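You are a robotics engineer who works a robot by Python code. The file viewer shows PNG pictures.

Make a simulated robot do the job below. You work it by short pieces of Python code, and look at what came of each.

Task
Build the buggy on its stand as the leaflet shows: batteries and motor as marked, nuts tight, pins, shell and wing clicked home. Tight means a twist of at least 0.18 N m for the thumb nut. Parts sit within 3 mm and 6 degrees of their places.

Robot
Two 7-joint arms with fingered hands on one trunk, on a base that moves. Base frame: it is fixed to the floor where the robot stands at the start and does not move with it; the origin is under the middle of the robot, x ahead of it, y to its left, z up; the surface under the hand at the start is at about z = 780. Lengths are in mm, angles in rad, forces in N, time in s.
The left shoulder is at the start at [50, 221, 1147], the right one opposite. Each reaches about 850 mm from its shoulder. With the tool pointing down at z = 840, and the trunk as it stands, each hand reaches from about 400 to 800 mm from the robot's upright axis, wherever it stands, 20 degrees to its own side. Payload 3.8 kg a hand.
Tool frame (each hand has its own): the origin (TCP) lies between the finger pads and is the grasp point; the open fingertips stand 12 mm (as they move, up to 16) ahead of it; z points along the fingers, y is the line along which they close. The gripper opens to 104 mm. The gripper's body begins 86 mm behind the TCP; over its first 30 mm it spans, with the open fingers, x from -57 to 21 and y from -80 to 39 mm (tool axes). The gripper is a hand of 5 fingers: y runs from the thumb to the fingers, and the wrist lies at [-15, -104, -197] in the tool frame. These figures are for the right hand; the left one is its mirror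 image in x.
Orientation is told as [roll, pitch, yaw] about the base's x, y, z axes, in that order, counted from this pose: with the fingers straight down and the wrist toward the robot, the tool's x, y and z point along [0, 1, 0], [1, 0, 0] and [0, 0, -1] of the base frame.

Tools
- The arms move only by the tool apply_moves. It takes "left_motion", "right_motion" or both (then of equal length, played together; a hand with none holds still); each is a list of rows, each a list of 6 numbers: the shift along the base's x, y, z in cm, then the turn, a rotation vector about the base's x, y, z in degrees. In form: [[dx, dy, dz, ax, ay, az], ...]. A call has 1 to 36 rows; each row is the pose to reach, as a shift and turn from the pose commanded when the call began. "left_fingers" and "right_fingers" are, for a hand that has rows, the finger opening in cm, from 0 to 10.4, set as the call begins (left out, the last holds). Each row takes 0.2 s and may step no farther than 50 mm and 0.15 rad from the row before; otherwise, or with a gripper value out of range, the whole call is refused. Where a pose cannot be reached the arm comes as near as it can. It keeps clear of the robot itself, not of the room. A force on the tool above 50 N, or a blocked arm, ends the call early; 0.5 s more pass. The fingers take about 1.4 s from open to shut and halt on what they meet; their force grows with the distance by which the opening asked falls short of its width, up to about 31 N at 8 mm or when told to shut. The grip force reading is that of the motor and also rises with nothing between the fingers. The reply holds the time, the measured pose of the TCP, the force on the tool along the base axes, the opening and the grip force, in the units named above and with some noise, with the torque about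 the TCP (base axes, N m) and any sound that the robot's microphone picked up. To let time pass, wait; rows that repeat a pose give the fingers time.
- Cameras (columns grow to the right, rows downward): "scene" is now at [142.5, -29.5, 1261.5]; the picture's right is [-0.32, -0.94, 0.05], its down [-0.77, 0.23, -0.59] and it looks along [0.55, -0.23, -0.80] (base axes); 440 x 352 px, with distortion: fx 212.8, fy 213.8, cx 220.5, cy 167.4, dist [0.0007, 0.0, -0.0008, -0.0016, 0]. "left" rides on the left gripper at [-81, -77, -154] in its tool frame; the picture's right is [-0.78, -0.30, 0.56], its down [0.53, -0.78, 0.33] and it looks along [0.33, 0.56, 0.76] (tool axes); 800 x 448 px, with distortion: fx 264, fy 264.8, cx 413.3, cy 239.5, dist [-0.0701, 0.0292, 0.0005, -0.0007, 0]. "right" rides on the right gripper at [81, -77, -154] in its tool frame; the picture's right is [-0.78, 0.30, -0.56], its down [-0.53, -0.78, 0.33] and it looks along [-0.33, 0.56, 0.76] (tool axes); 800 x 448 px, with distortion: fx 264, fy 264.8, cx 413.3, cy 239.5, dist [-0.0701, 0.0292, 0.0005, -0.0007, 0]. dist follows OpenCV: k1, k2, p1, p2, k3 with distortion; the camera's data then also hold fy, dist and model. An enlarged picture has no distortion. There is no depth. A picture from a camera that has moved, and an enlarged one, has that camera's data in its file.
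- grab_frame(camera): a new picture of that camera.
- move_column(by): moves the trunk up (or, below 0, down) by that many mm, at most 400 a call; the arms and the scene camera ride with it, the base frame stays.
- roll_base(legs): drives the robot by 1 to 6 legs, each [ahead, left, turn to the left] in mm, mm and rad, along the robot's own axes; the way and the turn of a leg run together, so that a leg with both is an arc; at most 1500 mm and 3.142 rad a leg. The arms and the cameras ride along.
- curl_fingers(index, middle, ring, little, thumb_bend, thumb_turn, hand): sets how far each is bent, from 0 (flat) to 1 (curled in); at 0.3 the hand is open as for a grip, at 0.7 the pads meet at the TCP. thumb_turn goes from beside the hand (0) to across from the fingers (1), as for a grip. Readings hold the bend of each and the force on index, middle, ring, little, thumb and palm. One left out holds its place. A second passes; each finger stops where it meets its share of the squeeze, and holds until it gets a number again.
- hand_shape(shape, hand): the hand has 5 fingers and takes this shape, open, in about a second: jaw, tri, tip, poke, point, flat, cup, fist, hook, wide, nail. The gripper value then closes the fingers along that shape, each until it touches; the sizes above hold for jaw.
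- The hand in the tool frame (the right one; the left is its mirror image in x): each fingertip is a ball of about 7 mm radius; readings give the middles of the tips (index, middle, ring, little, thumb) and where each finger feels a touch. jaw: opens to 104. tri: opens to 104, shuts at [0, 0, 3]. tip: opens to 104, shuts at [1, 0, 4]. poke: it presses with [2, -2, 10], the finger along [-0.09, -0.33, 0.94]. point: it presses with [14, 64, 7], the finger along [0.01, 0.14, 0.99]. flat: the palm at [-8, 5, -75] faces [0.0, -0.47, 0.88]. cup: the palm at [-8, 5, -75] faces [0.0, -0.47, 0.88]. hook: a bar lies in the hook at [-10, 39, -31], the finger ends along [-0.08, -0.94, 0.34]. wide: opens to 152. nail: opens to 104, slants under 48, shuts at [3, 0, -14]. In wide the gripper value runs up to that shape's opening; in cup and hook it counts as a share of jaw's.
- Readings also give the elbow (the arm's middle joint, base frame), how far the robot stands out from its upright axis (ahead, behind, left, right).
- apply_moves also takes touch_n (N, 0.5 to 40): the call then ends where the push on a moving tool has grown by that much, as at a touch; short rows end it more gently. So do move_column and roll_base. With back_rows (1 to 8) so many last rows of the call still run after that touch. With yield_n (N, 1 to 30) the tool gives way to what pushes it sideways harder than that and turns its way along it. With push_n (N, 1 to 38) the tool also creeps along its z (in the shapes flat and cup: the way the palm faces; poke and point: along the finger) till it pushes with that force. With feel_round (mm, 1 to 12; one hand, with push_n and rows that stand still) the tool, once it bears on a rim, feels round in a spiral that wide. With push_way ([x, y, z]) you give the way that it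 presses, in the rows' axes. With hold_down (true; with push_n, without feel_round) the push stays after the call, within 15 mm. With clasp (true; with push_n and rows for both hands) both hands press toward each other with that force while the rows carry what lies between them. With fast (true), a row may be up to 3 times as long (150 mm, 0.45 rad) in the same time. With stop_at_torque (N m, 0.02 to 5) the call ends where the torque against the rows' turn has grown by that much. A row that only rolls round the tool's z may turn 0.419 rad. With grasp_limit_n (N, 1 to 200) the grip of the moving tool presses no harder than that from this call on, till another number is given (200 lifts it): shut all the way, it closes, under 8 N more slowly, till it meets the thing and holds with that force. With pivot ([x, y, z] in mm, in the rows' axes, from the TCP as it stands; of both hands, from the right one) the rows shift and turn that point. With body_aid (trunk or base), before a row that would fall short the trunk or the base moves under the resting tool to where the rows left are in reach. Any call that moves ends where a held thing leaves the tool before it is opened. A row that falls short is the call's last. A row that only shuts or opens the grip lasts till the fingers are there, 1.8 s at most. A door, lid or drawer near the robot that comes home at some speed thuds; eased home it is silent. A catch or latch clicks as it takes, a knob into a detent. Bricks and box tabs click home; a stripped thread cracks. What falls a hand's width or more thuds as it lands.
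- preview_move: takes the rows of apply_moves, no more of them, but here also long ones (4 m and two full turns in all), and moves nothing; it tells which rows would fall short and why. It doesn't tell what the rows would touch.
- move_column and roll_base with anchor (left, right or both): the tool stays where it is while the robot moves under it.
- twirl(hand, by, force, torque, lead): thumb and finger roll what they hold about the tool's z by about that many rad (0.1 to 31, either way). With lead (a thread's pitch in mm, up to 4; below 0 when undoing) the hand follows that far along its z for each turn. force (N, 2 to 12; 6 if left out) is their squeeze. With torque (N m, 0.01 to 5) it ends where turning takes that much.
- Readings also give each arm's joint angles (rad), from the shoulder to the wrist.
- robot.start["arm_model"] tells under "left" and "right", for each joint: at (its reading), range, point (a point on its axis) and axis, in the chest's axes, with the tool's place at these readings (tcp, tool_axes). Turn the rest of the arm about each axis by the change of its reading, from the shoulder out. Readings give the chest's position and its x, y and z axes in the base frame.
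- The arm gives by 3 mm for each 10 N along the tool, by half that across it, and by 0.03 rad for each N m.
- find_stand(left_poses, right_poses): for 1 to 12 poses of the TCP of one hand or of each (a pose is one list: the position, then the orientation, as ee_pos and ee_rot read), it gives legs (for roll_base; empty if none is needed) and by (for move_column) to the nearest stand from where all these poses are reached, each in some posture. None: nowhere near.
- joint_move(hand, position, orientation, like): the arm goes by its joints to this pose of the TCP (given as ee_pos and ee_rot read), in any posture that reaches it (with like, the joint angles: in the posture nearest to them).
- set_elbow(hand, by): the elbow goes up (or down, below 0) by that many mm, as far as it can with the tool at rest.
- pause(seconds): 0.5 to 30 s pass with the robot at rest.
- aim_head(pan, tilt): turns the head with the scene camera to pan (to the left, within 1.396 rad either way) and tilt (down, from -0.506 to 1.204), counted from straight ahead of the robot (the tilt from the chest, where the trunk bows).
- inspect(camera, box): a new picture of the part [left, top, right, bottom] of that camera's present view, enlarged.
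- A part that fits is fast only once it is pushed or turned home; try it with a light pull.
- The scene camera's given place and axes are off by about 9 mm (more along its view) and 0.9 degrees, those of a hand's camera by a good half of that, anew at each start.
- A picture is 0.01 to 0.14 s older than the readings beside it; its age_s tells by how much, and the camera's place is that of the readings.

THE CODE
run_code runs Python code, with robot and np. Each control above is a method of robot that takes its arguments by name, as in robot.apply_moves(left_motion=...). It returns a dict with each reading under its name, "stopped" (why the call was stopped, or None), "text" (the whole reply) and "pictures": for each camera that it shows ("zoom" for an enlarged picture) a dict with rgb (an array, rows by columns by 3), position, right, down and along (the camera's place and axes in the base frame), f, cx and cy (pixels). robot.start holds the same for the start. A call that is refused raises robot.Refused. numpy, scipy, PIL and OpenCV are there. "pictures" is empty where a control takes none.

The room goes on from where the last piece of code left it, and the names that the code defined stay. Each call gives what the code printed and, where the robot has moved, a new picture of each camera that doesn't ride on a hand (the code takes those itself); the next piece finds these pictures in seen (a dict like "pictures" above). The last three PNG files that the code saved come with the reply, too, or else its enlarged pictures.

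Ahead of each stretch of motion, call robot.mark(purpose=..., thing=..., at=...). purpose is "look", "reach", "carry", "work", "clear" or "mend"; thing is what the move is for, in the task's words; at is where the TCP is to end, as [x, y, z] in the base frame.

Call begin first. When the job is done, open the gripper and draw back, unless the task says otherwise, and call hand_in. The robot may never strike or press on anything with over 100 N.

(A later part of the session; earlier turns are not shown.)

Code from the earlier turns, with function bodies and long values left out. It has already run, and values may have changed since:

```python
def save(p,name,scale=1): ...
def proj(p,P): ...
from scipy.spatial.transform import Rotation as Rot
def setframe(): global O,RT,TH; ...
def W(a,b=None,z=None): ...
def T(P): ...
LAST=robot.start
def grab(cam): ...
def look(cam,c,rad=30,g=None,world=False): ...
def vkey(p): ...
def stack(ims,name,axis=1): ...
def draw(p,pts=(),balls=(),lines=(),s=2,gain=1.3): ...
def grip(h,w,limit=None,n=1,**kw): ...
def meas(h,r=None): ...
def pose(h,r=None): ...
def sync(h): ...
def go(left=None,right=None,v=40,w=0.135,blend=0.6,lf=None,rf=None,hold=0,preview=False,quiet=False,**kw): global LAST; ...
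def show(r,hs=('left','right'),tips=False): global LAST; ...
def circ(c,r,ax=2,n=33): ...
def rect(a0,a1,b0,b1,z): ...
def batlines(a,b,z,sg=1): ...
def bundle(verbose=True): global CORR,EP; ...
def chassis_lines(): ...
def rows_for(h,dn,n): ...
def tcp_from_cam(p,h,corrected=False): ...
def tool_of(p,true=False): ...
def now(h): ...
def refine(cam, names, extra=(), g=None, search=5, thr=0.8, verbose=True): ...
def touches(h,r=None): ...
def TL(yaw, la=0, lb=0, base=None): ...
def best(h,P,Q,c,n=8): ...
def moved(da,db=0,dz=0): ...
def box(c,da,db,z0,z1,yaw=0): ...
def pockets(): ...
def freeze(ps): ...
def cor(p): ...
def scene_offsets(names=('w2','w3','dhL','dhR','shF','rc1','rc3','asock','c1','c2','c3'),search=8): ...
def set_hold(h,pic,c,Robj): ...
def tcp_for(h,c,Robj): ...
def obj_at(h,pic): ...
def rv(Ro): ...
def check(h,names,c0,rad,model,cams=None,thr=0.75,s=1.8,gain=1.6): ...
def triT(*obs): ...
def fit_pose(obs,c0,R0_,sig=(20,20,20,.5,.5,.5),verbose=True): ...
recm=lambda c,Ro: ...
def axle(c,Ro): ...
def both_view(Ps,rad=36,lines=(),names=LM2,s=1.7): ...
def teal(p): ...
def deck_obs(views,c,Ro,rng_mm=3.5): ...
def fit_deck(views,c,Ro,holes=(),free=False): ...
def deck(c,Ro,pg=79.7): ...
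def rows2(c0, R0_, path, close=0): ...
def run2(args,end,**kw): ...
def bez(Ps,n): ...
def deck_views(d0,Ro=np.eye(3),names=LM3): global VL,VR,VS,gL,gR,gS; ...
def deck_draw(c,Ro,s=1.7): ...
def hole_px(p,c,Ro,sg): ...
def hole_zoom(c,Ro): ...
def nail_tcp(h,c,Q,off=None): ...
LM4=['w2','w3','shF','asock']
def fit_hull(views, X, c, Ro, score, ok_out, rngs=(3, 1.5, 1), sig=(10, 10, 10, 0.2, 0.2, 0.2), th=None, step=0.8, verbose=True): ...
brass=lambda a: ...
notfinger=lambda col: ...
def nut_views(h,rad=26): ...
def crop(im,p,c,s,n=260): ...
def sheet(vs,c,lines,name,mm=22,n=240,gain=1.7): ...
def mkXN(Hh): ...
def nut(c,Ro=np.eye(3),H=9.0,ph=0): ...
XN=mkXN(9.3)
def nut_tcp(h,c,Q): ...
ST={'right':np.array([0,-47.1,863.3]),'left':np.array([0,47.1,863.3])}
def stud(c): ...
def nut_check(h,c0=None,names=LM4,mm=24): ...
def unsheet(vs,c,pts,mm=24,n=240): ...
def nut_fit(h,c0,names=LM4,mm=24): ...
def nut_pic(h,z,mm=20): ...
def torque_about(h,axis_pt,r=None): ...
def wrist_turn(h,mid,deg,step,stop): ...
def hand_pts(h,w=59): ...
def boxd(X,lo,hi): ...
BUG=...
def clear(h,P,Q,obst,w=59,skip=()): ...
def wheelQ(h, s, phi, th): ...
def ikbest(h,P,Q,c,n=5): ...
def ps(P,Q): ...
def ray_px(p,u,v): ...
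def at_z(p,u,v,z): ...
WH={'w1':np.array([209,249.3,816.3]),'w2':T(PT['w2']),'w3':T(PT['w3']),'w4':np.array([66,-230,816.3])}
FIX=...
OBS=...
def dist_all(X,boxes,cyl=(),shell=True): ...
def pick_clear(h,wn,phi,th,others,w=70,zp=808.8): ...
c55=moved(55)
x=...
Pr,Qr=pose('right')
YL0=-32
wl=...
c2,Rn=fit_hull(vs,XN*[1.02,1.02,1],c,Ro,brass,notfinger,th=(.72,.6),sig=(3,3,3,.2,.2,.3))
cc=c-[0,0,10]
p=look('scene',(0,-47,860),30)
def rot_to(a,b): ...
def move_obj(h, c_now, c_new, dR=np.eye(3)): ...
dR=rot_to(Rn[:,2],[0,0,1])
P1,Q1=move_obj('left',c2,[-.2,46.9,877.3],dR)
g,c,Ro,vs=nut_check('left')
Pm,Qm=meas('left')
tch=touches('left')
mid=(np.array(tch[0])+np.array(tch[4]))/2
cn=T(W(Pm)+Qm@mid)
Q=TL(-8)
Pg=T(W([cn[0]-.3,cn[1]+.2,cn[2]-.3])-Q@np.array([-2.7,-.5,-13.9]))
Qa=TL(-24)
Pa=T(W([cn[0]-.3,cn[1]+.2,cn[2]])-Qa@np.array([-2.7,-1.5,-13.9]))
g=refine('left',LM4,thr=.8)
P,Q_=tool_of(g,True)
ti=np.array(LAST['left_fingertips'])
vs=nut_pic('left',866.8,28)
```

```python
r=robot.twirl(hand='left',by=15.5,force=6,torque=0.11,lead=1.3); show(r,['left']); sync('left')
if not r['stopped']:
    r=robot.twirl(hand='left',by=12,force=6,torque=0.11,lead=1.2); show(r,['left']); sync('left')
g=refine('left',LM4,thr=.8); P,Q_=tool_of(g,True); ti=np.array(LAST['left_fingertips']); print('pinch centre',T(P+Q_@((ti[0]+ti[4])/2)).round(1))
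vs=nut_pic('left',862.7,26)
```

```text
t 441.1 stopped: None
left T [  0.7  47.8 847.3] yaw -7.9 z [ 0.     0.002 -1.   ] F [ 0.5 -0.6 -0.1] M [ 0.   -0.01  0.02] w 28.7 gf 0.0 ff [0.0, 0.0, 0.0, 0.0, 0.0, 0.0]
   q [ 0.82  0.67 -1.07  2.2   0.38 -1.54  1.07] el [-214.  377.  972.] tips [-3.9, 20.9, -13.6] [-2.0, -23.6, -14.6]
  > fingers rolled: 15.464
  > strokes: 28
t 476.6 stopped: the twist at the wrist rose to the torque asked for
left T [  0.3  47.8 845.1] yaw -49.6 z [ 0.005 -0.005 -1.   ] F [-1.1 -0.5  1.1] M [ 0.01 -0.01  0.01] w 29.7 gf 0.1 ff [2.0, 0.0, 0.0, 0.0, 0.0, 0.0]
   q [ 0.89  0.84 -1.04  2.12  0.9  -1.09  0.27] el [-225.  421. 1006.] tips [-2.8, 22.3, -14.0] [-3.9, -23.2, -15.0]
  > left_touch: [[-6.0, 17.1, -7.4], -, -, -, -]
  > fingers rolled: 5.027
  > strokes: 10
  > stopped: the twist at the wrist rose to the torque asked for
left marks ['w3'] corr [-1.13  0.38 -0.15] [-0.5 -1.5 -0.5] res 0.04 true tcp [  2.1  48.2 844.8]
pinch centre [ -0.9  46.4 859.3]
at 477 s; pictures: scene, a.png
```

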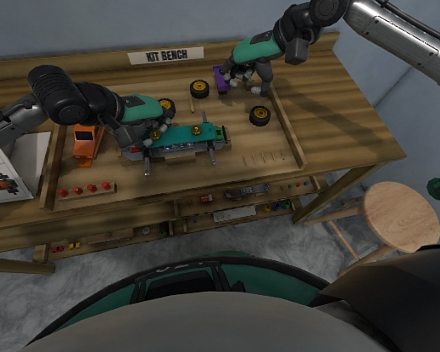

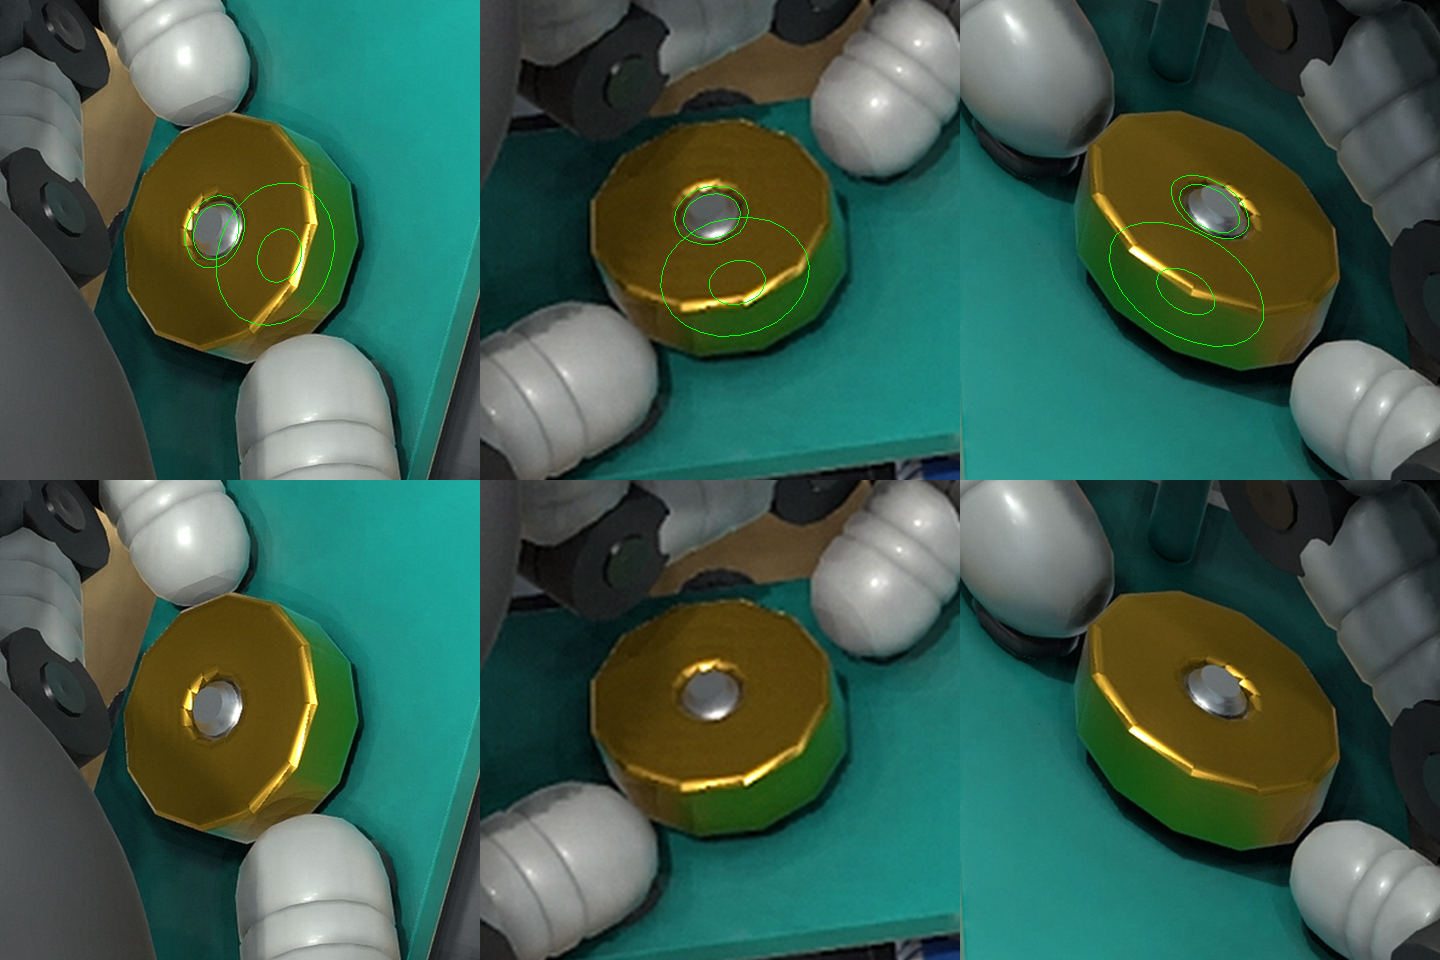

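```python
Pl,Ql=pose('left'); ax=np.array([-.1,46.9,859.3]); offc=np.array([-2.9,-.5,-14.5]); cnow=T(W(Pl)+Ql@offc); e=np.array([.6,.6,.7])
wl=[(T(W(cnow+e)-TL(y_)@offc),TL(y_),6) for y_ in (-38,-25,-12,0)]
r=go(left=wl,lf=34,w=.13); print(touches('left'))
r=robot.apply_moves(left_motion=[[0]*6]*3,left_fingers=0,grasp_limit_n=25); show(r,['left'])
tch=touches('left'); print(tch,'torque',torque_about('left',ST['left'])); mid=(np.array(tch[0])+np.array(tch[4]))/2
vs=nut_pic('left',862.7,26)
```

```text
t 478.8 stopped: None
left T [ -1.5  49.6 845.5] yaw -0.1 z [ 0.005 -0.001 -1.   ] F [-0.3  0.1  0.7] M [ 0.01 -0.02 -0.01] w 34.5 gf 0.0 ff [0.5, 0.0, 0.1, 0.0, 0.0, 0.1]
   q [ 0.81  0.62 -1.06  2.2   0.3  -1.65  1.17] el [-215.  364.  960.] tips [-1.6, 24.2, -13.3] [-2.4, -24.4, -15.1]
  > left_touch: [[-4.9, 19.8, -6.6], -, -, -, -]
[[-4.9, 19.8, -6.6], None, None, None, None]
t 480.7 stopped: None
left T [ -0.4  50.7 845.5] yaw -0.0 z [ 0.005  0.002 -1.   ] F [-0.6  1.3  0. ] M [-0.03 -0.04  0.02] w 17.0 gf 25.0 ff [23.8, 0.0, 0.1, 0.0, 24.0, 0.0]
   q [ 0.8   0.62 -1.06  2.2   0.3  -1.65  1.17] el [-213.  365.  963.] tips [-3.7, 14.9, -13.7] [-2.9, -16.6, -14.6]
  > left_touch: [[-2.9, 11.4, -13.9], -, -, -, [-3.6, -12.1, -15.3]]
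[[-2.9, 11.4, -13.9], None, None, None, [-3.6, -12.1, -15.3]] torque 0.02178494746684482
at 481 s; pictures: scene, a.png
```

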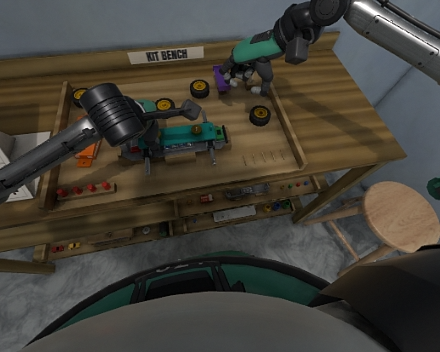

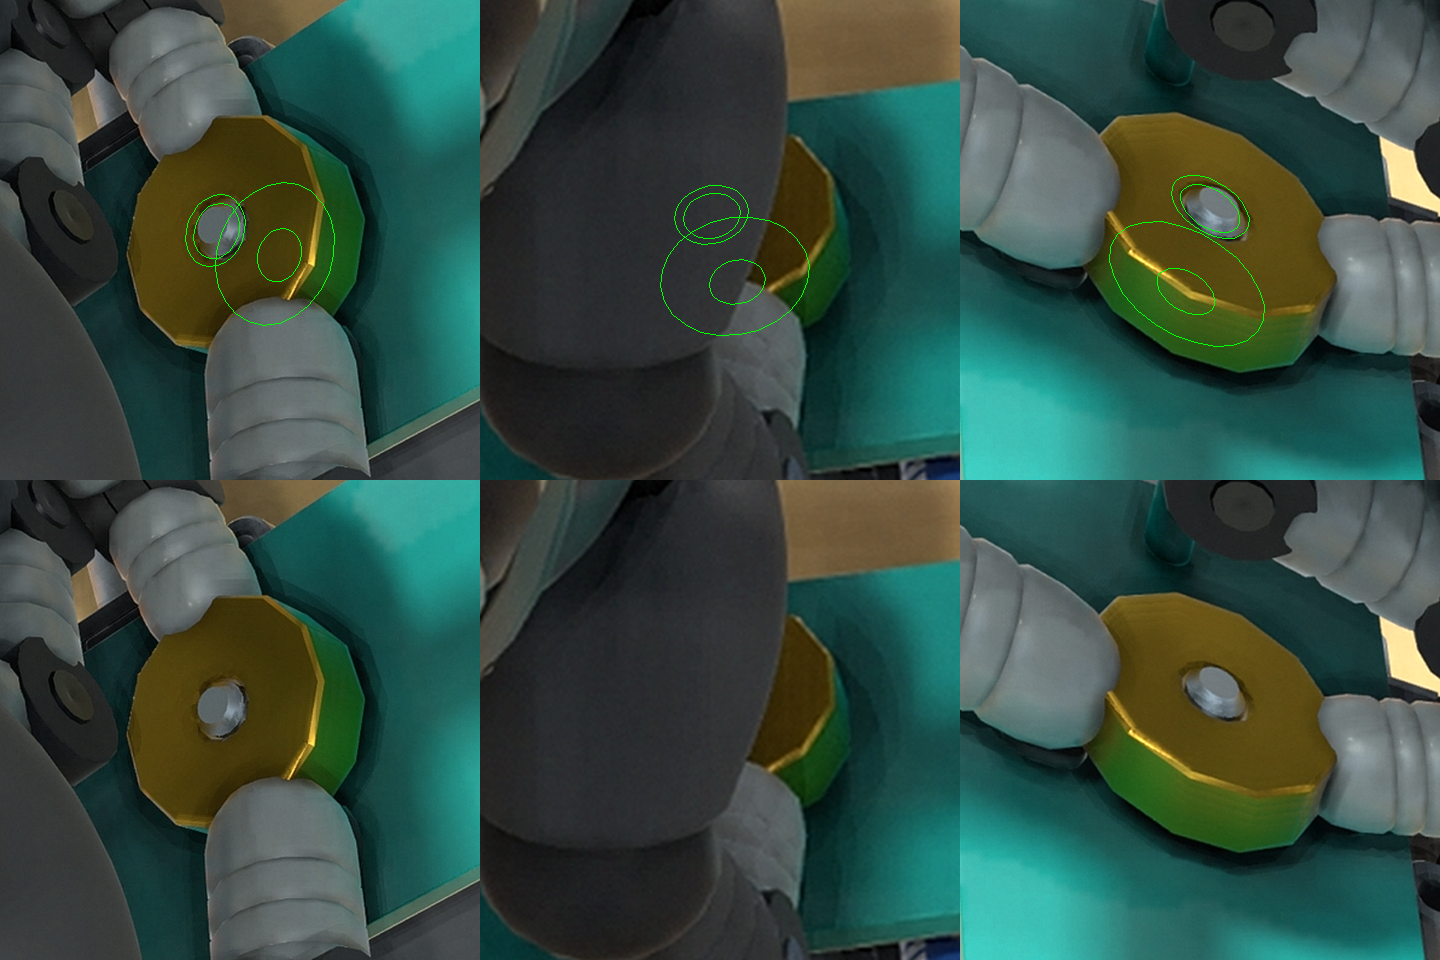

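```python
r=wrist_turn('left',mid,36,2,0.24)
vs=nut_pic('left',862.7,26)
```

```text
t 486.7 stopped: stopped in row 14 (left hand): the torque grew by the amount asked; the commanded pose is now the measured one
left T [  1.   50.2 845.8] yaw -26.1 z [ 0.004 -0.001 -1.   ] F [0.2 0.5 1.3] M [-0.08 -0.04  0.21] w 16.5 gf 25.0 ff [26.4, 0.0, 0.0, 0.0, 26.2, 0.0]
   q [ 0.82  0.77 -1.03  2.2   0.56 -1.31  0.75] el [-226.  404.  984.] tips [-3.3, 16.4, -13.1] [-2.9, -16.6, -14.6]
  > left_touch: [[-3.9, 12.0, -12.9], -, -, -, [-2.2, -11.7, -14.4]]
  > stopped in row 14 (left hand): the torque grew by the amount asked; the commanded pose is now the measured one
[[-3.9, 12.0, -12.9], None, None, None, [-2.2, -11.7, -14.4]] torque 0.21
at 487 s; pictures: scene, a.png
```

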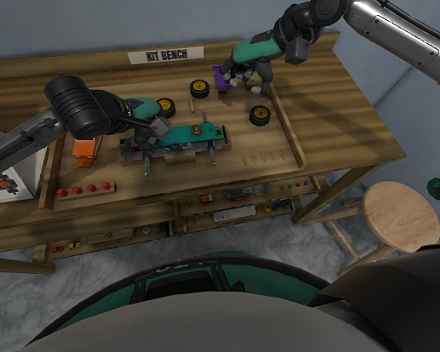

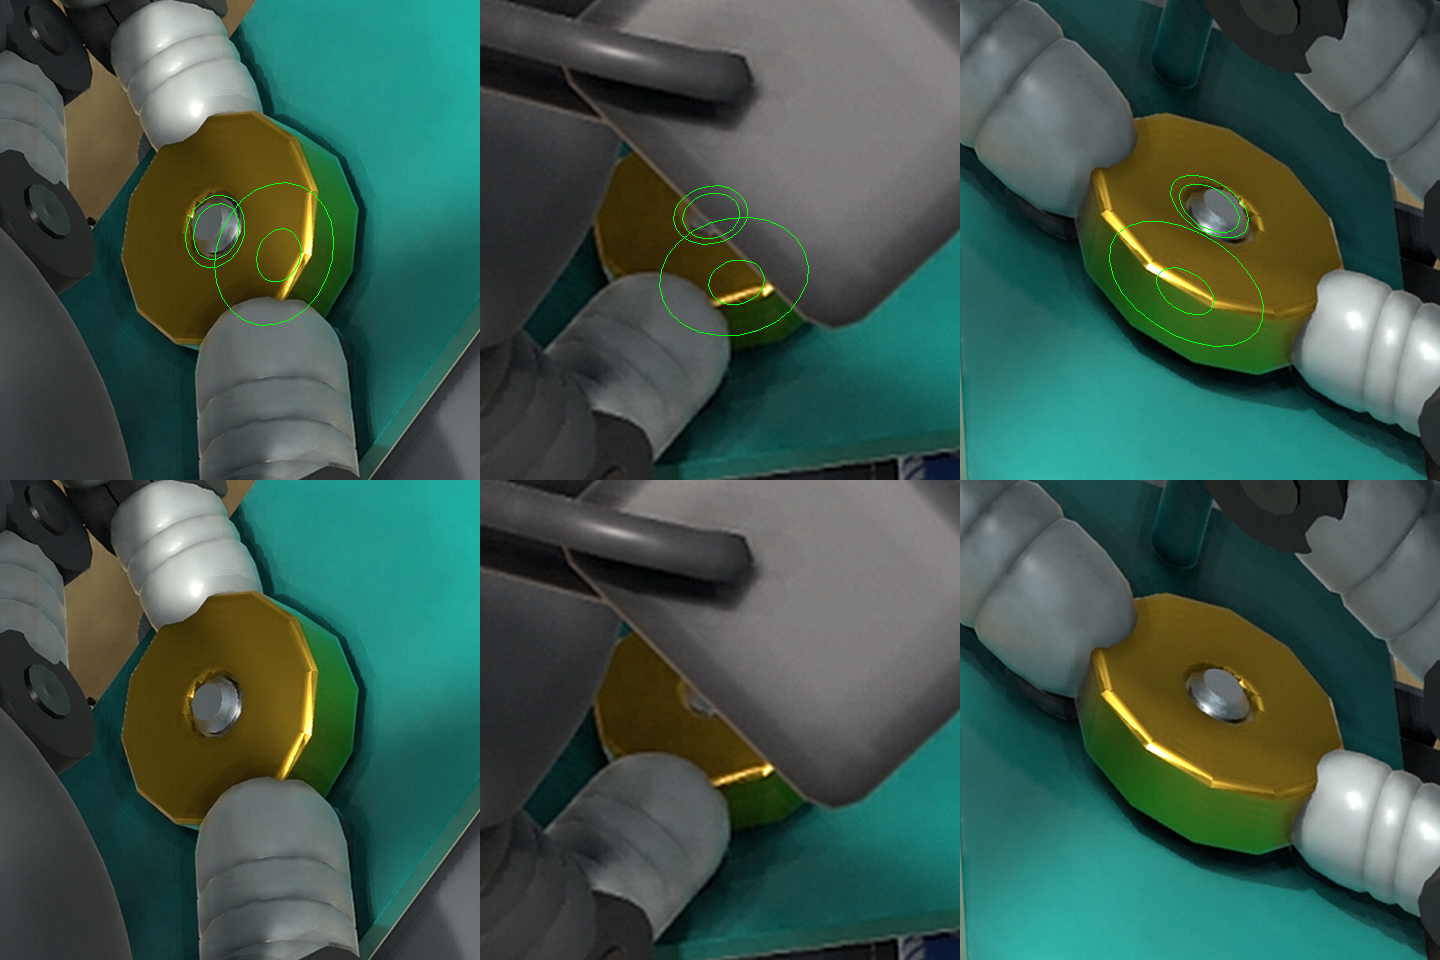

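```python
r=wrist_turn('left',mid,10,2,0.2)
r=robot.pause(seconds=.5); show(r,['left']); print('torque',round(torque_about('left',ST['left']),3)); print([l for l in r['text'].split('\n') if 'sound' in l or 'heard' in l])
```

```text
t 488.1 stopped: None
left T [  1.6  49.2 845.6] yaw -36.1 z [ 0.005 -0.004 -1.   ] F [ 2.1 -1.2  1.9] M [-0.   -0.06  0.31] w 16.6 gf 25.3 ff [27.8, 0.0, 0.1, 0.1, 25.7, 0.0]
   q [ 0.84  0.81 -1.02  2.18  0.69 -1.2   0.56] el [-227.  410.  992.] tips [-3.3, 16.4, -13.1] [-2.9, -16.6, -14.6]
  > left_touch: [[-3.6, 12.7, -13.1], -, -, -, [-2.9, -12.7, -14.4]]
[[-3.6, 12.7, -13.1], None, None, None, [-2.9, -12.7, -14.4]] torque 0.304
t 488.6 stopped: None
left T [  1.5  49.1 845.6] yaw -36.1 z [ 0.005 -0.003 -1.   ] F [2.  0.  1.4] M [-0.01  0.01  0.32] w 16.6 gf 24.9 ff [28.0, 0.1, 0.0, 0.0, 25.1, 0.0]
   q [ 0.84  0.81 -1.02  2.18  0.7  -1.2   0.56] el [-227.  410.  992.] tips [-3.3, 16.4, -13.1] [-2.9, -16.6, -14.6]
  > left_touch: [[-4.0, 12.1, -12.8], -, -, -, [-1.8, -13.2, -15.1]]
torque 0.316
[]
at 489 s; pictures: scene
```

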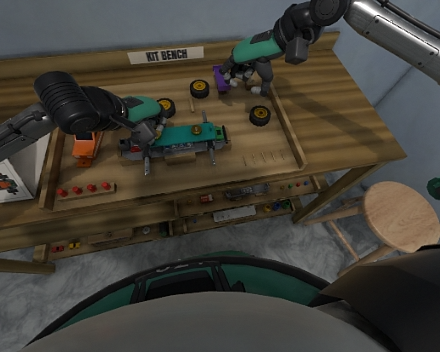

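```python
def hand_pts(h,w=59):
    e=w/2+7
    Pn=[(1,e,4,7),(1,e+2,10,3),(1,e+11,-11,8),(0,min(e+19,56),-35,9),(6,36,-72,12),(0,-e,3,7.5),(0,-e-2,9,3),(0,-e-12,-18,9.5),(0,-54,-58,14),(0,-40,-90,22),
        (-11,28,-30,9),(-8,-2,-40,8.5),(-27,27,-37,9),(-26,-3,-48,8),(-44,21,-48,8.5),(-11,35,-72,11),(-28,33,-75,11),(-45,25,-80,11),(-40,-10,-105,20),(0,5,-100,22),(-15,-50,-140,38),(87,-87,-168,33),(45,-90,-180,18),(-15,-104,-197,48)]
    A=np.array(Pn,float)
    if h=='left': A[:,0]*=-1
    return A
def pose_clear(h,P,Q,w,cyl,extra=(),obs=('wing','ant','pins'),shell=True,skip=()):
    A=hand_pts(h,w); X=np.array(P)+A[:,:3]@(RT.T@Q).T
    d=dist_all(X,FIX+BUG+list(extra)+sum([OBS[k] for k in obs],[]),[WH[o] for o in cyl],shell)-A[:,3]; d[list(skip)]=99; return round(float(d.min()),1),int(d.argmin())
for th in (55,65,75):
    print('place right',th,[pose_clear('right',[x,-75,828.6],wheelQ('right',1,49,th),w,['w3']) for x,w in ((104,59),(80,59),(57,59),(57,68))])
    print('place left',th,[pose_clear('left',[x,75,828.6],wheelQ('left',1,49,-th),w,['w3','w1']) for x,w in ((104,59),(80,59),(57,59),(57,68))])
for th in (25,30,35,40,45,50): print('w4',th,pick_clear('right','w4',49,th,['w3'],72,810),(x:=ikbest('right',[*WH['w4'][:2],810],wheelQ('right',0,49,th),c55,3)) and (round(x[0],2),x[1].round(2)))
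for th in (-5,0,5,10,15): print('w2',th,pick_clear('left','w2',49,th,['w3','w4'],72,810))
for th in (-10,0,10,20,30,40): print('w3 up',th,pick_clear('right','w3',0,th,[],72,811),'w1 up',-th,pick_clear('left','w1',0,-th,[],70,812),pick_clear('left','w1',10,-th,[],70,812))
for h,a,b in (('left',5,-68),('right',38,68),('right',-5,68)): print(np.degrees(Rot.from_matrix(wheelQ(h,1,49,b)@wheelQ(h,0,49,a).T).magnitude()))
```

```text
place right 55 [(2.0, 14), (6.5, 1), (6.5, 1), (3.9, 1)]
place left 55 [(6.5, 1), (6.5, 1), (6.5, 1), (3.9, 1)]
place right 65 [(5.0, 14), (11.7, 1), (4.1, 0), (2.1, 0)]
place left 65 [(11.7, 1), (11.7, 1), (4.1, 0), (2.1, 0)]
place right 75 [(8.1, 14), (17.6, 1), (2.7, 0), (1.6, 0)]
place left 75 [(17.6, 1), (17.6, 1), (2.7, 0), (1.6, 0)]
w4 25 (np.float64(0.24065290481836854), 21) (np.float64(0.26), array([ 0.12,  0.67, -0.64,  2.25, -0.43, -1.39,  0.12]))
w4 30 (np.float64(8.221054303815208), 0) (np.float64(0.23), array([-0.15,  0.32, -0.33,  2.28, -0.49, -1.12, -0.31]))
w4 35 (np.float64(8.221054303815208), 0) (np.float64(0.21), array([-0.25,  0.13, -0.2 ,  2.31, -0.39, -0.97, -0.61]))
w4 40 (np.float64(7.671287843220966), 6) (np.float64(0.19), array([-0.2 ,  0.44, -0.27,  2.32, -0.28, -1.  , -0.4 ]))
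w4 45 (np.float64(5.177252488587612), 6) (np.float64(0.18), array([-0.26,  0.36, -0.18,  2.33, -0.15, -0.91, -0.62]))
w4 50 (np.float64(1.8996790358768862), 7) (np.float64(0.17), array([ 0.04,  1.06, -0.58,  2.34, -0.17, -0.92,  0.1 ]))
w2 -5 (np.float64(0.12734469705662832), 21)
w2 0 (np.float64(8.221054303815208), 0)
w2 5 (np.float64(8.221054303815208), 0)
w2 10 (np.float64(8.221054303815208), 0)
w2 15 (np.float64(8.221054303815208), 0)
w3 up -10 (np.float64(0.5), 14) w1 up 10 (np.float64(4.0), 12) (np.float64(4.865977334360327), 7)
w3 up 0 (np.float64(0.5461483196564121), 14) w1 up 0 (np.float64(4.110682667199292), 12) (np.float64(7.578274292211063), 1)
w3 up 10 (np.float64(1.9080888994348904), 14) w1 up -10 (np.float64(2.868473227456093), 23) (np.float64(7.578274292211063), 1)
w3 up 20 (np.float64(5.518944832707852), 14) w1 up -20 (np.float64(-13.965484217658172), 23) (np.float64(3.6680786614115277), 7)
w3 up 30 (np.float64(6.600000000000023), 1) w1 up -30 (np.float64(-28.215209471926528), 23) (np.float64(-5.093092802752153), 7)
w3 up 40 (np.float64(0.2662403257651942), 7) w1 up -40 (np.float64(-28.284386375919986), 23) (np.float64(-16.260631361213086), 23)
110.72078372554172
93.84096571625813
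110.72078372554174
at 489 s; pictures: none, as the robot has not moved
```

```python
robot.mark(purpose='clear',thing='rear thumb nut',at=W([40,170,930]).tolist())
sync('left'); Pl,Ql=pose('left')
r=go(left=[(Pl+[0,0,.5],Ql,.5),(Pl+[0,0,8],Ql,7),(Pl+[1,3,32],Ql,18),((40,170,930),TL(-45),35)],lf=33,grasp_limit_n=14)
robot.mark(purpose='reach',thing='wheel (front, far side)',at=W([*WH['w4'][:2],810]).tolist())
r=robot.hand_shape(shape='tip',hand='right'); show(r,['right'])
QW4=wheelQ('right',0,49,36)
def tcp_at(c,Q,off): return T(W(c)-Q@np.array(off,float))
OFFT={'right':np.array([.7,0,3.3]),'left':np.array([-.7,0,3.3])}
Pw4=tcp_at([*WH['w4'][:2],807.3],QW4,OFFT['right']); print(Pw4)
def slerp(Qa,Qb,s): return Rot.from_rotvec(Rot.from_matrix(Qb@Qa.T).as_rotvec()*s).as_matrix()@Qa
Qn_=pose('right')[1]
wr=[(Pw4+[-4,20,78],slerp(Qn_,QW4,.6),30),(Pw4+[0,0,48],QW4,20),(Pw4+[0,0,26],QW4,12)]
go(right=wr+[(Pw4,QW4)],preview=True)
p=look('scene',(0,0,840),130); draw(p,s=2.6,gain=1.6).save('b.png')
```

```text
t 491.9 stopped: None
left T [ 38.6 170.6 930.5] yaw -45.3 z [ 0.001 -0.    -1.   ] F [0.1 0.  0.3] M [-0.04  0.01 -0.02] w 32.9 gf 0.1 ff [0.1, 0.0, 0.0, 0.0, 0.0, 0.0]
   q [ 0.92  1.12 -0.76  2.09  1.31 -1.14  0.03] el [-264.  471. 1062.] tips [-1.8, 24.7, -13.8] [-1.9, -25.1, -14.9]
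t 492.8 stopped: None
right T [  46.1 -165.9  914.5] yaw 54.5 z [-0.001  0.003 -1.   ] F [ 0.3 -0.1 -0.5] M [ 0.   -0.01 -0.02] w 94.9 gf 0.1 ff [0.0, 0.1, 0.1, 0.0, 0.0, 0.1]
   q [ 1.03  1.07 -0.91  1.99  1.42 -1.1  -0.18] el [-251. -473. 1064.] tips [0.3, 54.9, 3.0] [2.3, -58.4, 1.6]
[  60.60603164 -231.55664354  809.9932915 ]
12 rows; every row is in reach
right fingertips at the last pose, as now bent (base frame): [[423.0, -349.0, 809.0], [355.0, -338.0, 847.0], [354.0, -343.0, 864.0], [353.0, -345.0, 877.0], [312.0, -382.0, 807.0]]
at 493 s; pictures: scene, b.png
```

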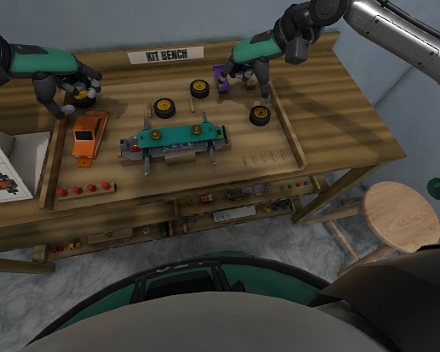

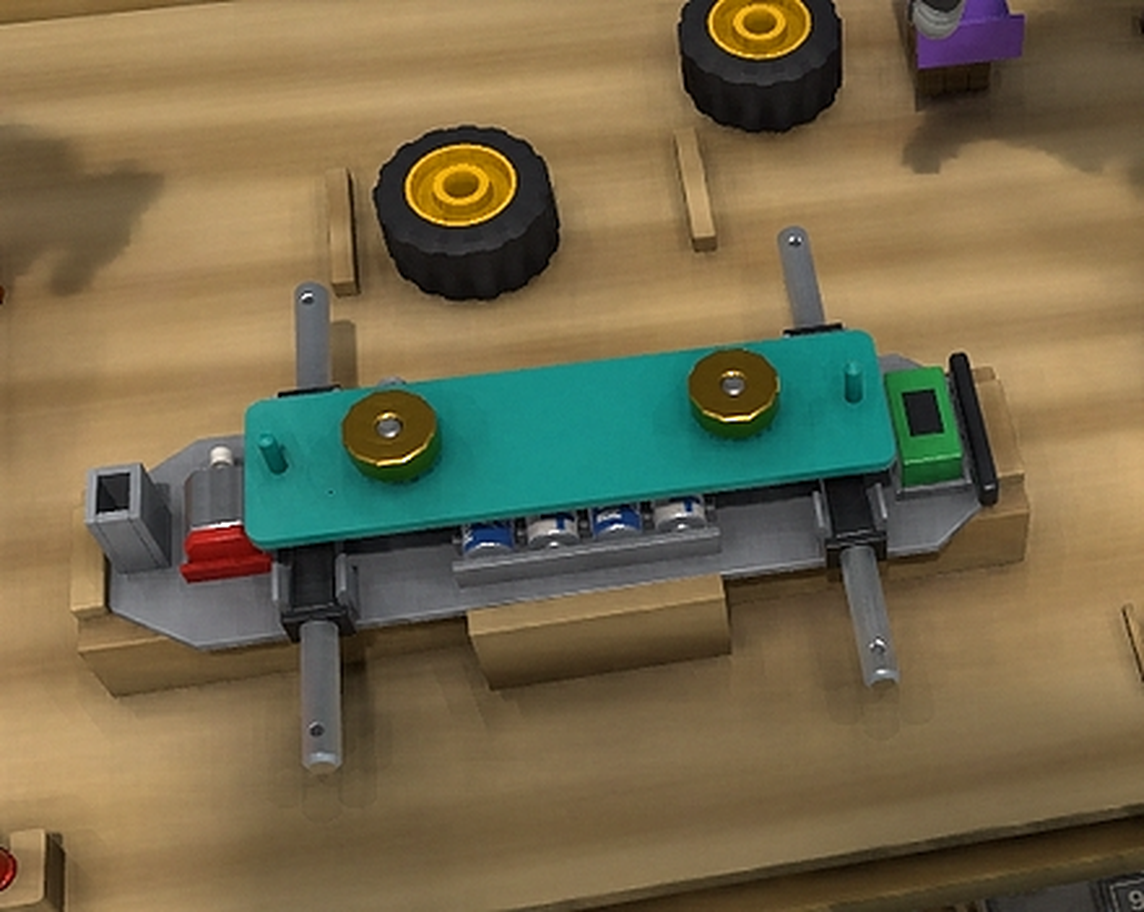

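```python
gR=refine('right',LM4,thr=.8); gL=refine('left',LM4,thr=.8); gS=refine('scene',LM4,thr=.8)
AE={'FF':(74.6,-75,833.4),'FN':(-74.6,-75,833.4),'RF':(74.6,75,833.4),'RN':(-74.6,75,833.4)}
def shaft(k,h=None):
    c=np.array(AE[k] if h is None else h,float); s=np.sign(c[0]); t2=np.linspace(0,2*np.pi,25)
    return [W(np.c_[c[0]+2.2*np.cos(t2),c[1]+2.2*np.sin(t2),c[2]+0*t2]),W(np.c_[c[0]+s*7.6+0*t2,c[1]+4.9*np.cos(t2),c[2]-4.7+4.9*np.sin(t2)])]
AV={}; ims=[]
for k in AE:
    vs=[look(cam,AE[k],14,g_) for cam,g_ in (('right',gR),('scene',gS),('left',gL))]; AV[k]=vs
    row=[sheet([v],np.array(AE[k]),shaft(k),None,12,170) if v else np.zeros((340,340,3),np.uint8) for v in vs]; ims.append(np.concatenate(row,1))
stack(ims,'a.png',0)
```

```text
right marks ['w2', 'shF', 'asock'] corr [ 0.17 -0.04 -1.63] [-2.4  2.4  0.5] res 0.4 true tcp [  44.5 -166.   915.3]
left marks ['w2', 'w3', 'shF'] corr [-0.62  0.17 -0.12] [-0.  -0.4  0.8] res 0.07 true tcp [ 39.4 170.7 930.7]
scene marks ['w2', 'w3', 'shF'] corr [ 0.18  0.   -0.14] [ 0.4  0.3 -0.7] res 0.08
at 501 s; pictures: a.png
```

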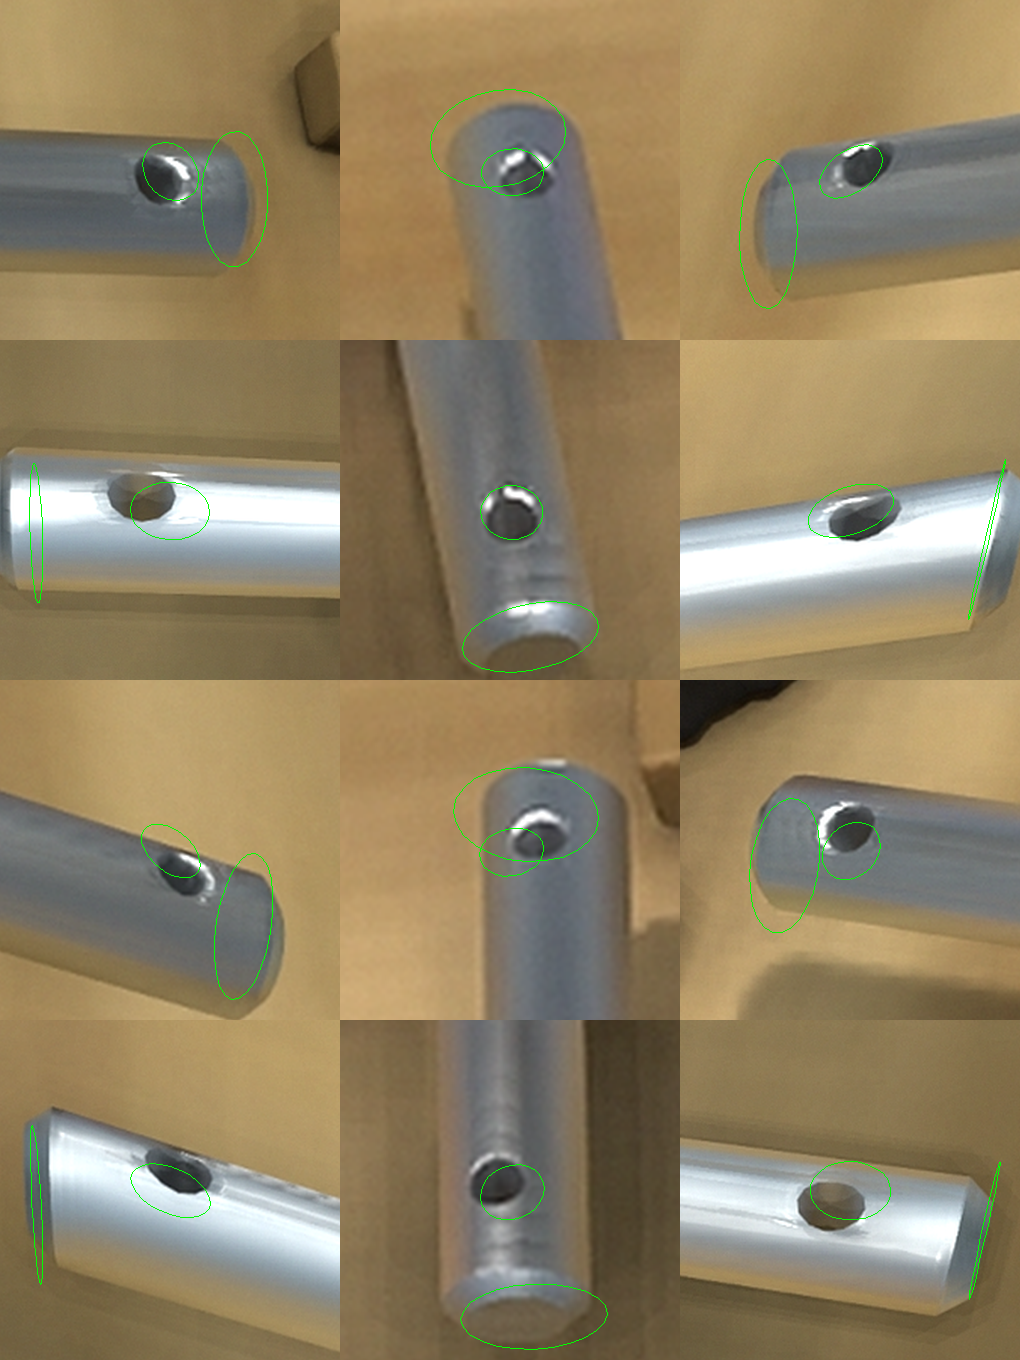

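```python
def raw_px(p,c,pt,mm,n):
    q=cor(p); k=q['f']/((W(c)-q['position'])@q['along']); s=n/mm/k; u0,v0=(proj(q,W(c))[0]*s).astype(int)
    return (p,s,pt[0]%(2*n)+u0-n,pt[1]%(2*n)+v0-n)
pts={'FF':[(163,178),(526,172),(864,165)],'FN':[(141,495),(512,511),(865,517)],'RF':[(185,876),(538,833),(846,828)],'RN':[(178,1170),(497,1177),(831,1206)]}
raw={k:[raw_px(p,np.array(AE[k]),pt,12,170) for p,pt in zip(AV[k],pts[k])] for k in pts}
LM4=['w2','w3','shF']; gR=refine('right',LM4,thr=.8,g=gR)
HO={}
for k in raw:
    HO[k]=triT(*raw[k]); print(k,HO[k].round(2),[((proj(cor(p),W(HO[k]))[0]+.5)*s-.5-[u,v]).round(0).tolist() for p,s,u,v in raw[k]])
for a,b in (('FF','FN'),('RF','RN')): d=HO[a]-HO[b]; print((HO[a]+HO[b]).round(2)/2,np.linalg.norm(d).round(1),np.degrees(np.arctan2(d[1],d[0])).round(2))
```

```text
right marks ['w2', 'shF'] corr [ 1.07  0.7  -0.53] [-0.   0.6 -0.3] res 0.09 true tcp [  45.7 -166.1  914.6]
FF [ 74.23 -75.76 833.37] [[-2.0, 1.0], [-2.0, 3.0], [-5.0, -3.0]]
FN [-75.19 -74.56 833.7 ] [[2.0, 2.0], [-5.0, 7.0], [-4.0, -6.0]]
RF [ 75.89  73.17 833.19] [[1.0, -1.0], [1.0, 4.0], [-2.0, -1.0]]
RN [-73.6   76.17 833.72] [[1.0, 1.0], [-3.0, 3.0], [-2.0, -4.0]]
[ -0.475 -75.165 833.535] 149.4 -0.46
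[  1.145  74.675 833.46 ] 149.5 -1.15
at 503 s; pictures: 1392_zoom.png, 1393_zoom.png, 1394_zoom.png
```

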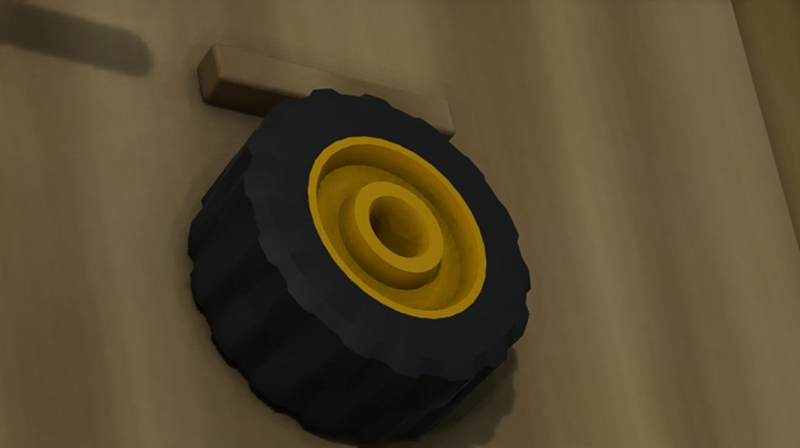

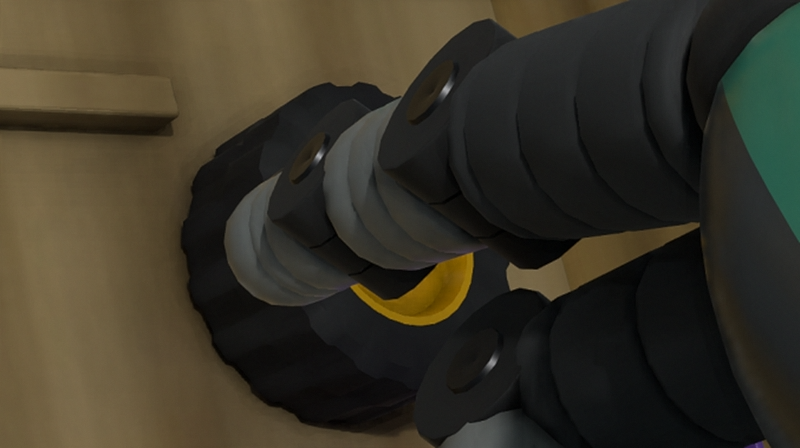

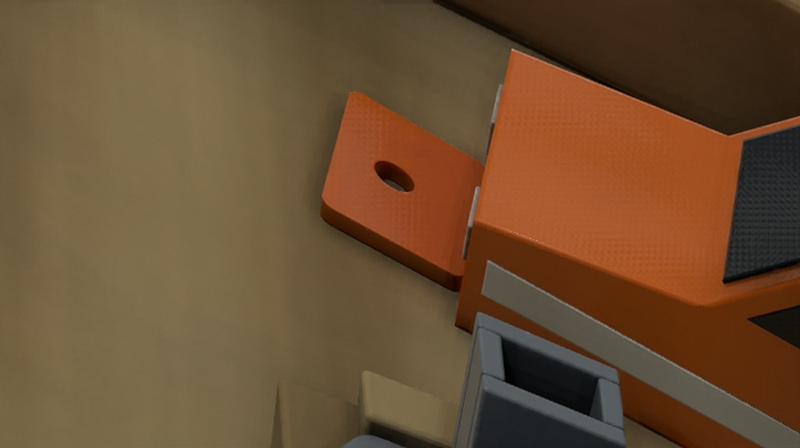

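```python
r=go(right=wr,rf=73)
def wheel(c,Ro=np.eye(3)):
    # c: middle of the outer face; Ro's z: the outward axis
    f=lambda X:W(np.array(c)+np.array(X,float)@Ro.T); t2=np.linspace(0,2*np.pi,41)
    return [f(np.c_[r_*np.cos(t2),r_*np.sin(t2),z+0*t2]) for r_,z in ((18,0),(9,0),(6.1,0),(29.3,-3),(29.3,-22),(6.1,-25))]
def view3(h,c,lines,mm,names=None,name='a.png',n=240,balls=False,gain=1.8):
    oh='left' if h=='right' else 'right'; names=LM4 if names is None else names
    g=refine(h,names,thr=.8); go_=refine(oh,names,thr=.8); gs=refine('scene',names,thr=.8)
    P,Q=tool_of(g,True); ti=np.array(LAST[h+'_fingertips']); print(h,'pinch centre',T(P+Q@((ti[0]+ti[4])/2)).round(1))
    vs=[v for v in (look(h,c,mm+3,g),look('scene',c,mm+3,gs),look(oh,c,mm+3,go_)) if v]
    if callable(lines): lines=lines(g)
    stack([sheet(vs,np.array(c,float),lines,None,mm,n,gain),sheet(vs,np.array(c,float),[],None,mm,n,gain)],name,0); return g,vs
g,vs=view3('right',WH['w4']+[0,0,5],wheel(WH['w4']),60)
save(grab('scene'),'b.png',2.2)
```

```text
t 507.8 stopped: None
right T [  60.1 -232.8  836.2] yaw 35.7 z [ 0.441 -0.609 -0.659] F [ 0.2  0.2 -0.5] M [ 0.    0.   -0.02] w 74.4 gf 0.1 ff [0.0, 0.1, 0.1, 0.0, 0.1, 0.1]
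   q [ 0.78  1.03 -1.18  2.2  -0.05 -1.26  0.39] el [-273. -462. 1020.] tips [0.6, 42.8, 4.0] [0.3, -44.8, 3.1]
no marks
left marks ['w2', 'w3', 'shF'] corr [-0.55  0.22 -0.06] [-0.2 -0.4  0.6] res 0.07 true tcp [ 39.4 170.7 930.6]
scene marks ['w2', 'w3', 'shF'] corr [ 0.18  0.   -0.15] [ 0.4  0.3 -0.7] res 0.08  
right pinch centre [  62.8 -234.2  831.7]
at 508 s; pictures: scene, a.png, b.png
```

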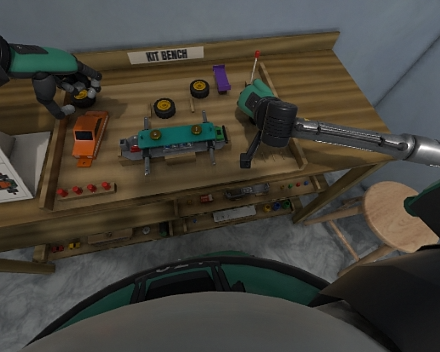

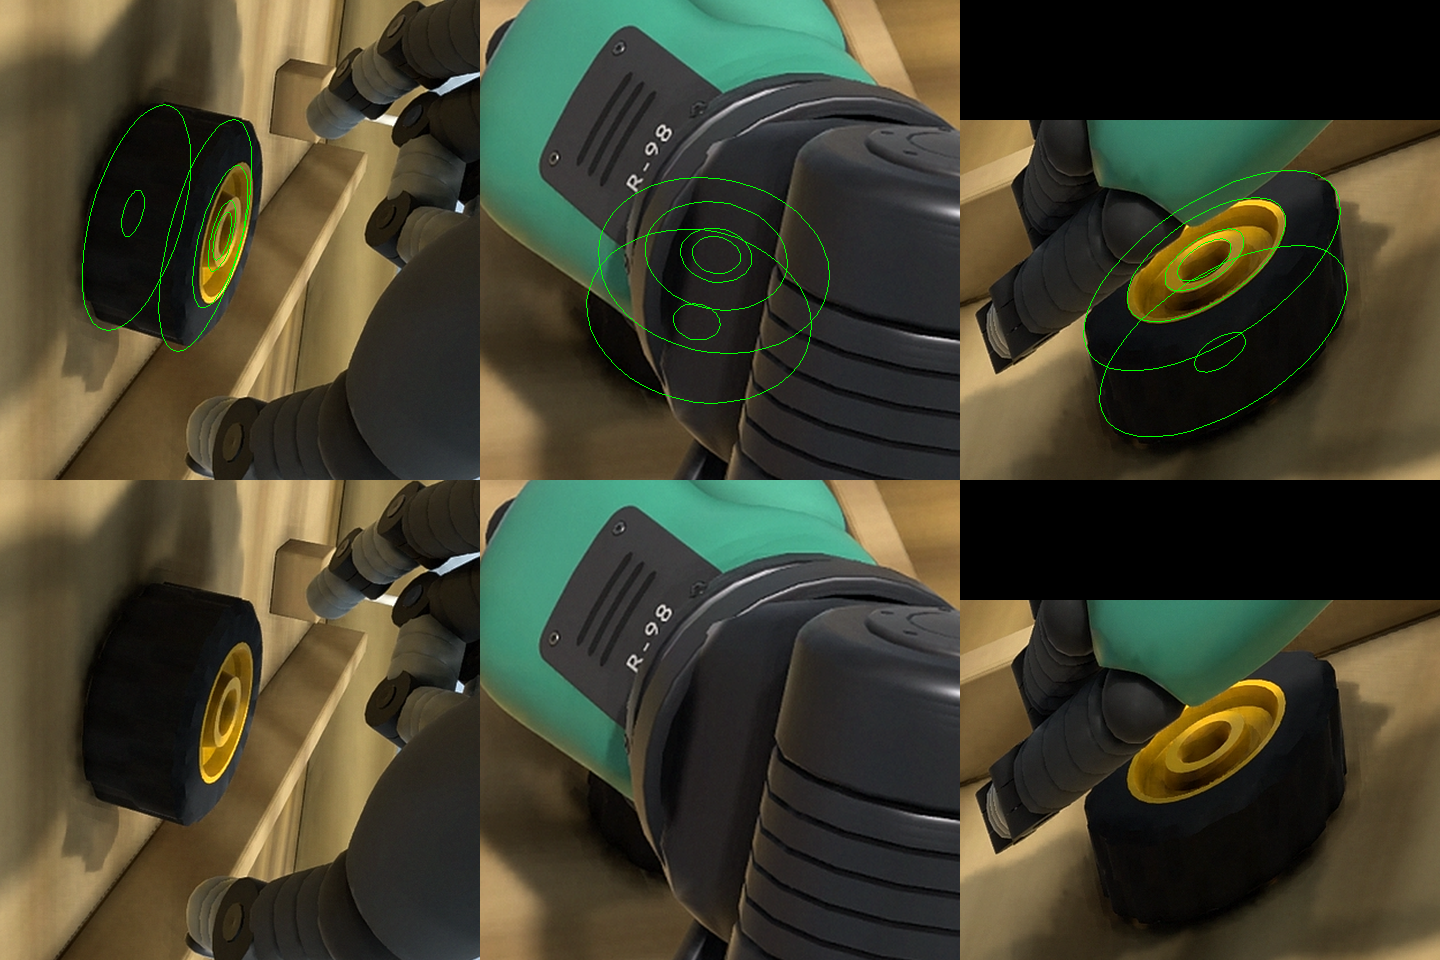

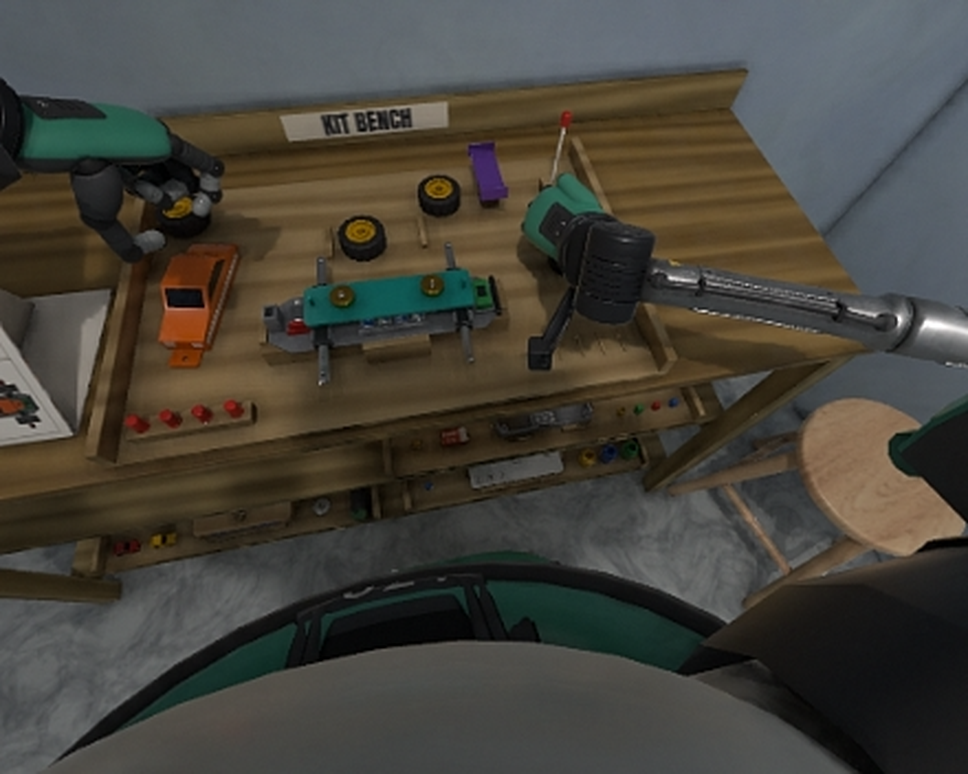

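```python
Pr,Qr=pose('right'); P2=Pr+[-.8,.8,-24.2]
r=go(right=[(P2+[0,0,10],Qr,8),(P2,Qr,5)],touch_n=3); print(touches('right'))
if not r['stopped']:
    r=grip('right',0,limit=14,n=2); print(touches('right'))
g,vs=view3('right',WH['w4']+[0,0,-5],wheel(WH['w4']),55)
```

```text
t 509.6 stopped: None
right T [  61.  -232.7  811.3] yaw 35.7 z [ 0.44  -0.608 -0.661] F [0.7 0.  0.3] M [ 0.05 -0.05 -0.01] w 74.4 gf 0.1 ff [0.0, 0.0, 0.0, 0.0, 0.0, 0.1]
   q [ 0.75  1.01 -1.2   2.15 -0.12 -1.23  0.43] el [-278. -457. 1014.] tips [0.6, 42.8, 4.0] [0.3, -44.8, 3.1]
None
t 511.5 stopped: None
right T [  61.2 -232.5  811. ] yaw 35.7 z [ 0.44  -0.608 -0.661] F [-0.3  0.   0.7] M [-0.03 -0.01 -0.01] w 49.0 gf 13.7 ff [13.1, 0.0, 0.1, 0.0, 13.0, 0.1]
   q [ 0.75  1.   -1.2   2.15 -0.12 -1.23  0.43] el [-276. -452. 1010.] tips [-0.5, 28.7, 3.1] [0.1, -35.7, 2.4]
  > right_touch: [[0.1, 24.4, 4.9], -, -, -, [0.6, -30.9, 3.7]]
[[0.1, 24.4, 4.9], None, None, None, [0.6, -30.9, 3.7]]
no marks
left marks ['w2', 'w3', 'shF'] corr [-0.62  0.16 -0.13] [-0.1 -0.4  0.8] res 0.06 true tcp [ 39.4 170.8 930.7]
scene marks ['w2', 'w3', 'shF'] corr [ 0.18 -0.01 -0.13] [ 0.4  0.3 -0.7] res 0.09  
right pinch centre [  59.7 -235.4  809.5]
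at 511 s; pictures: scene, a.png
```

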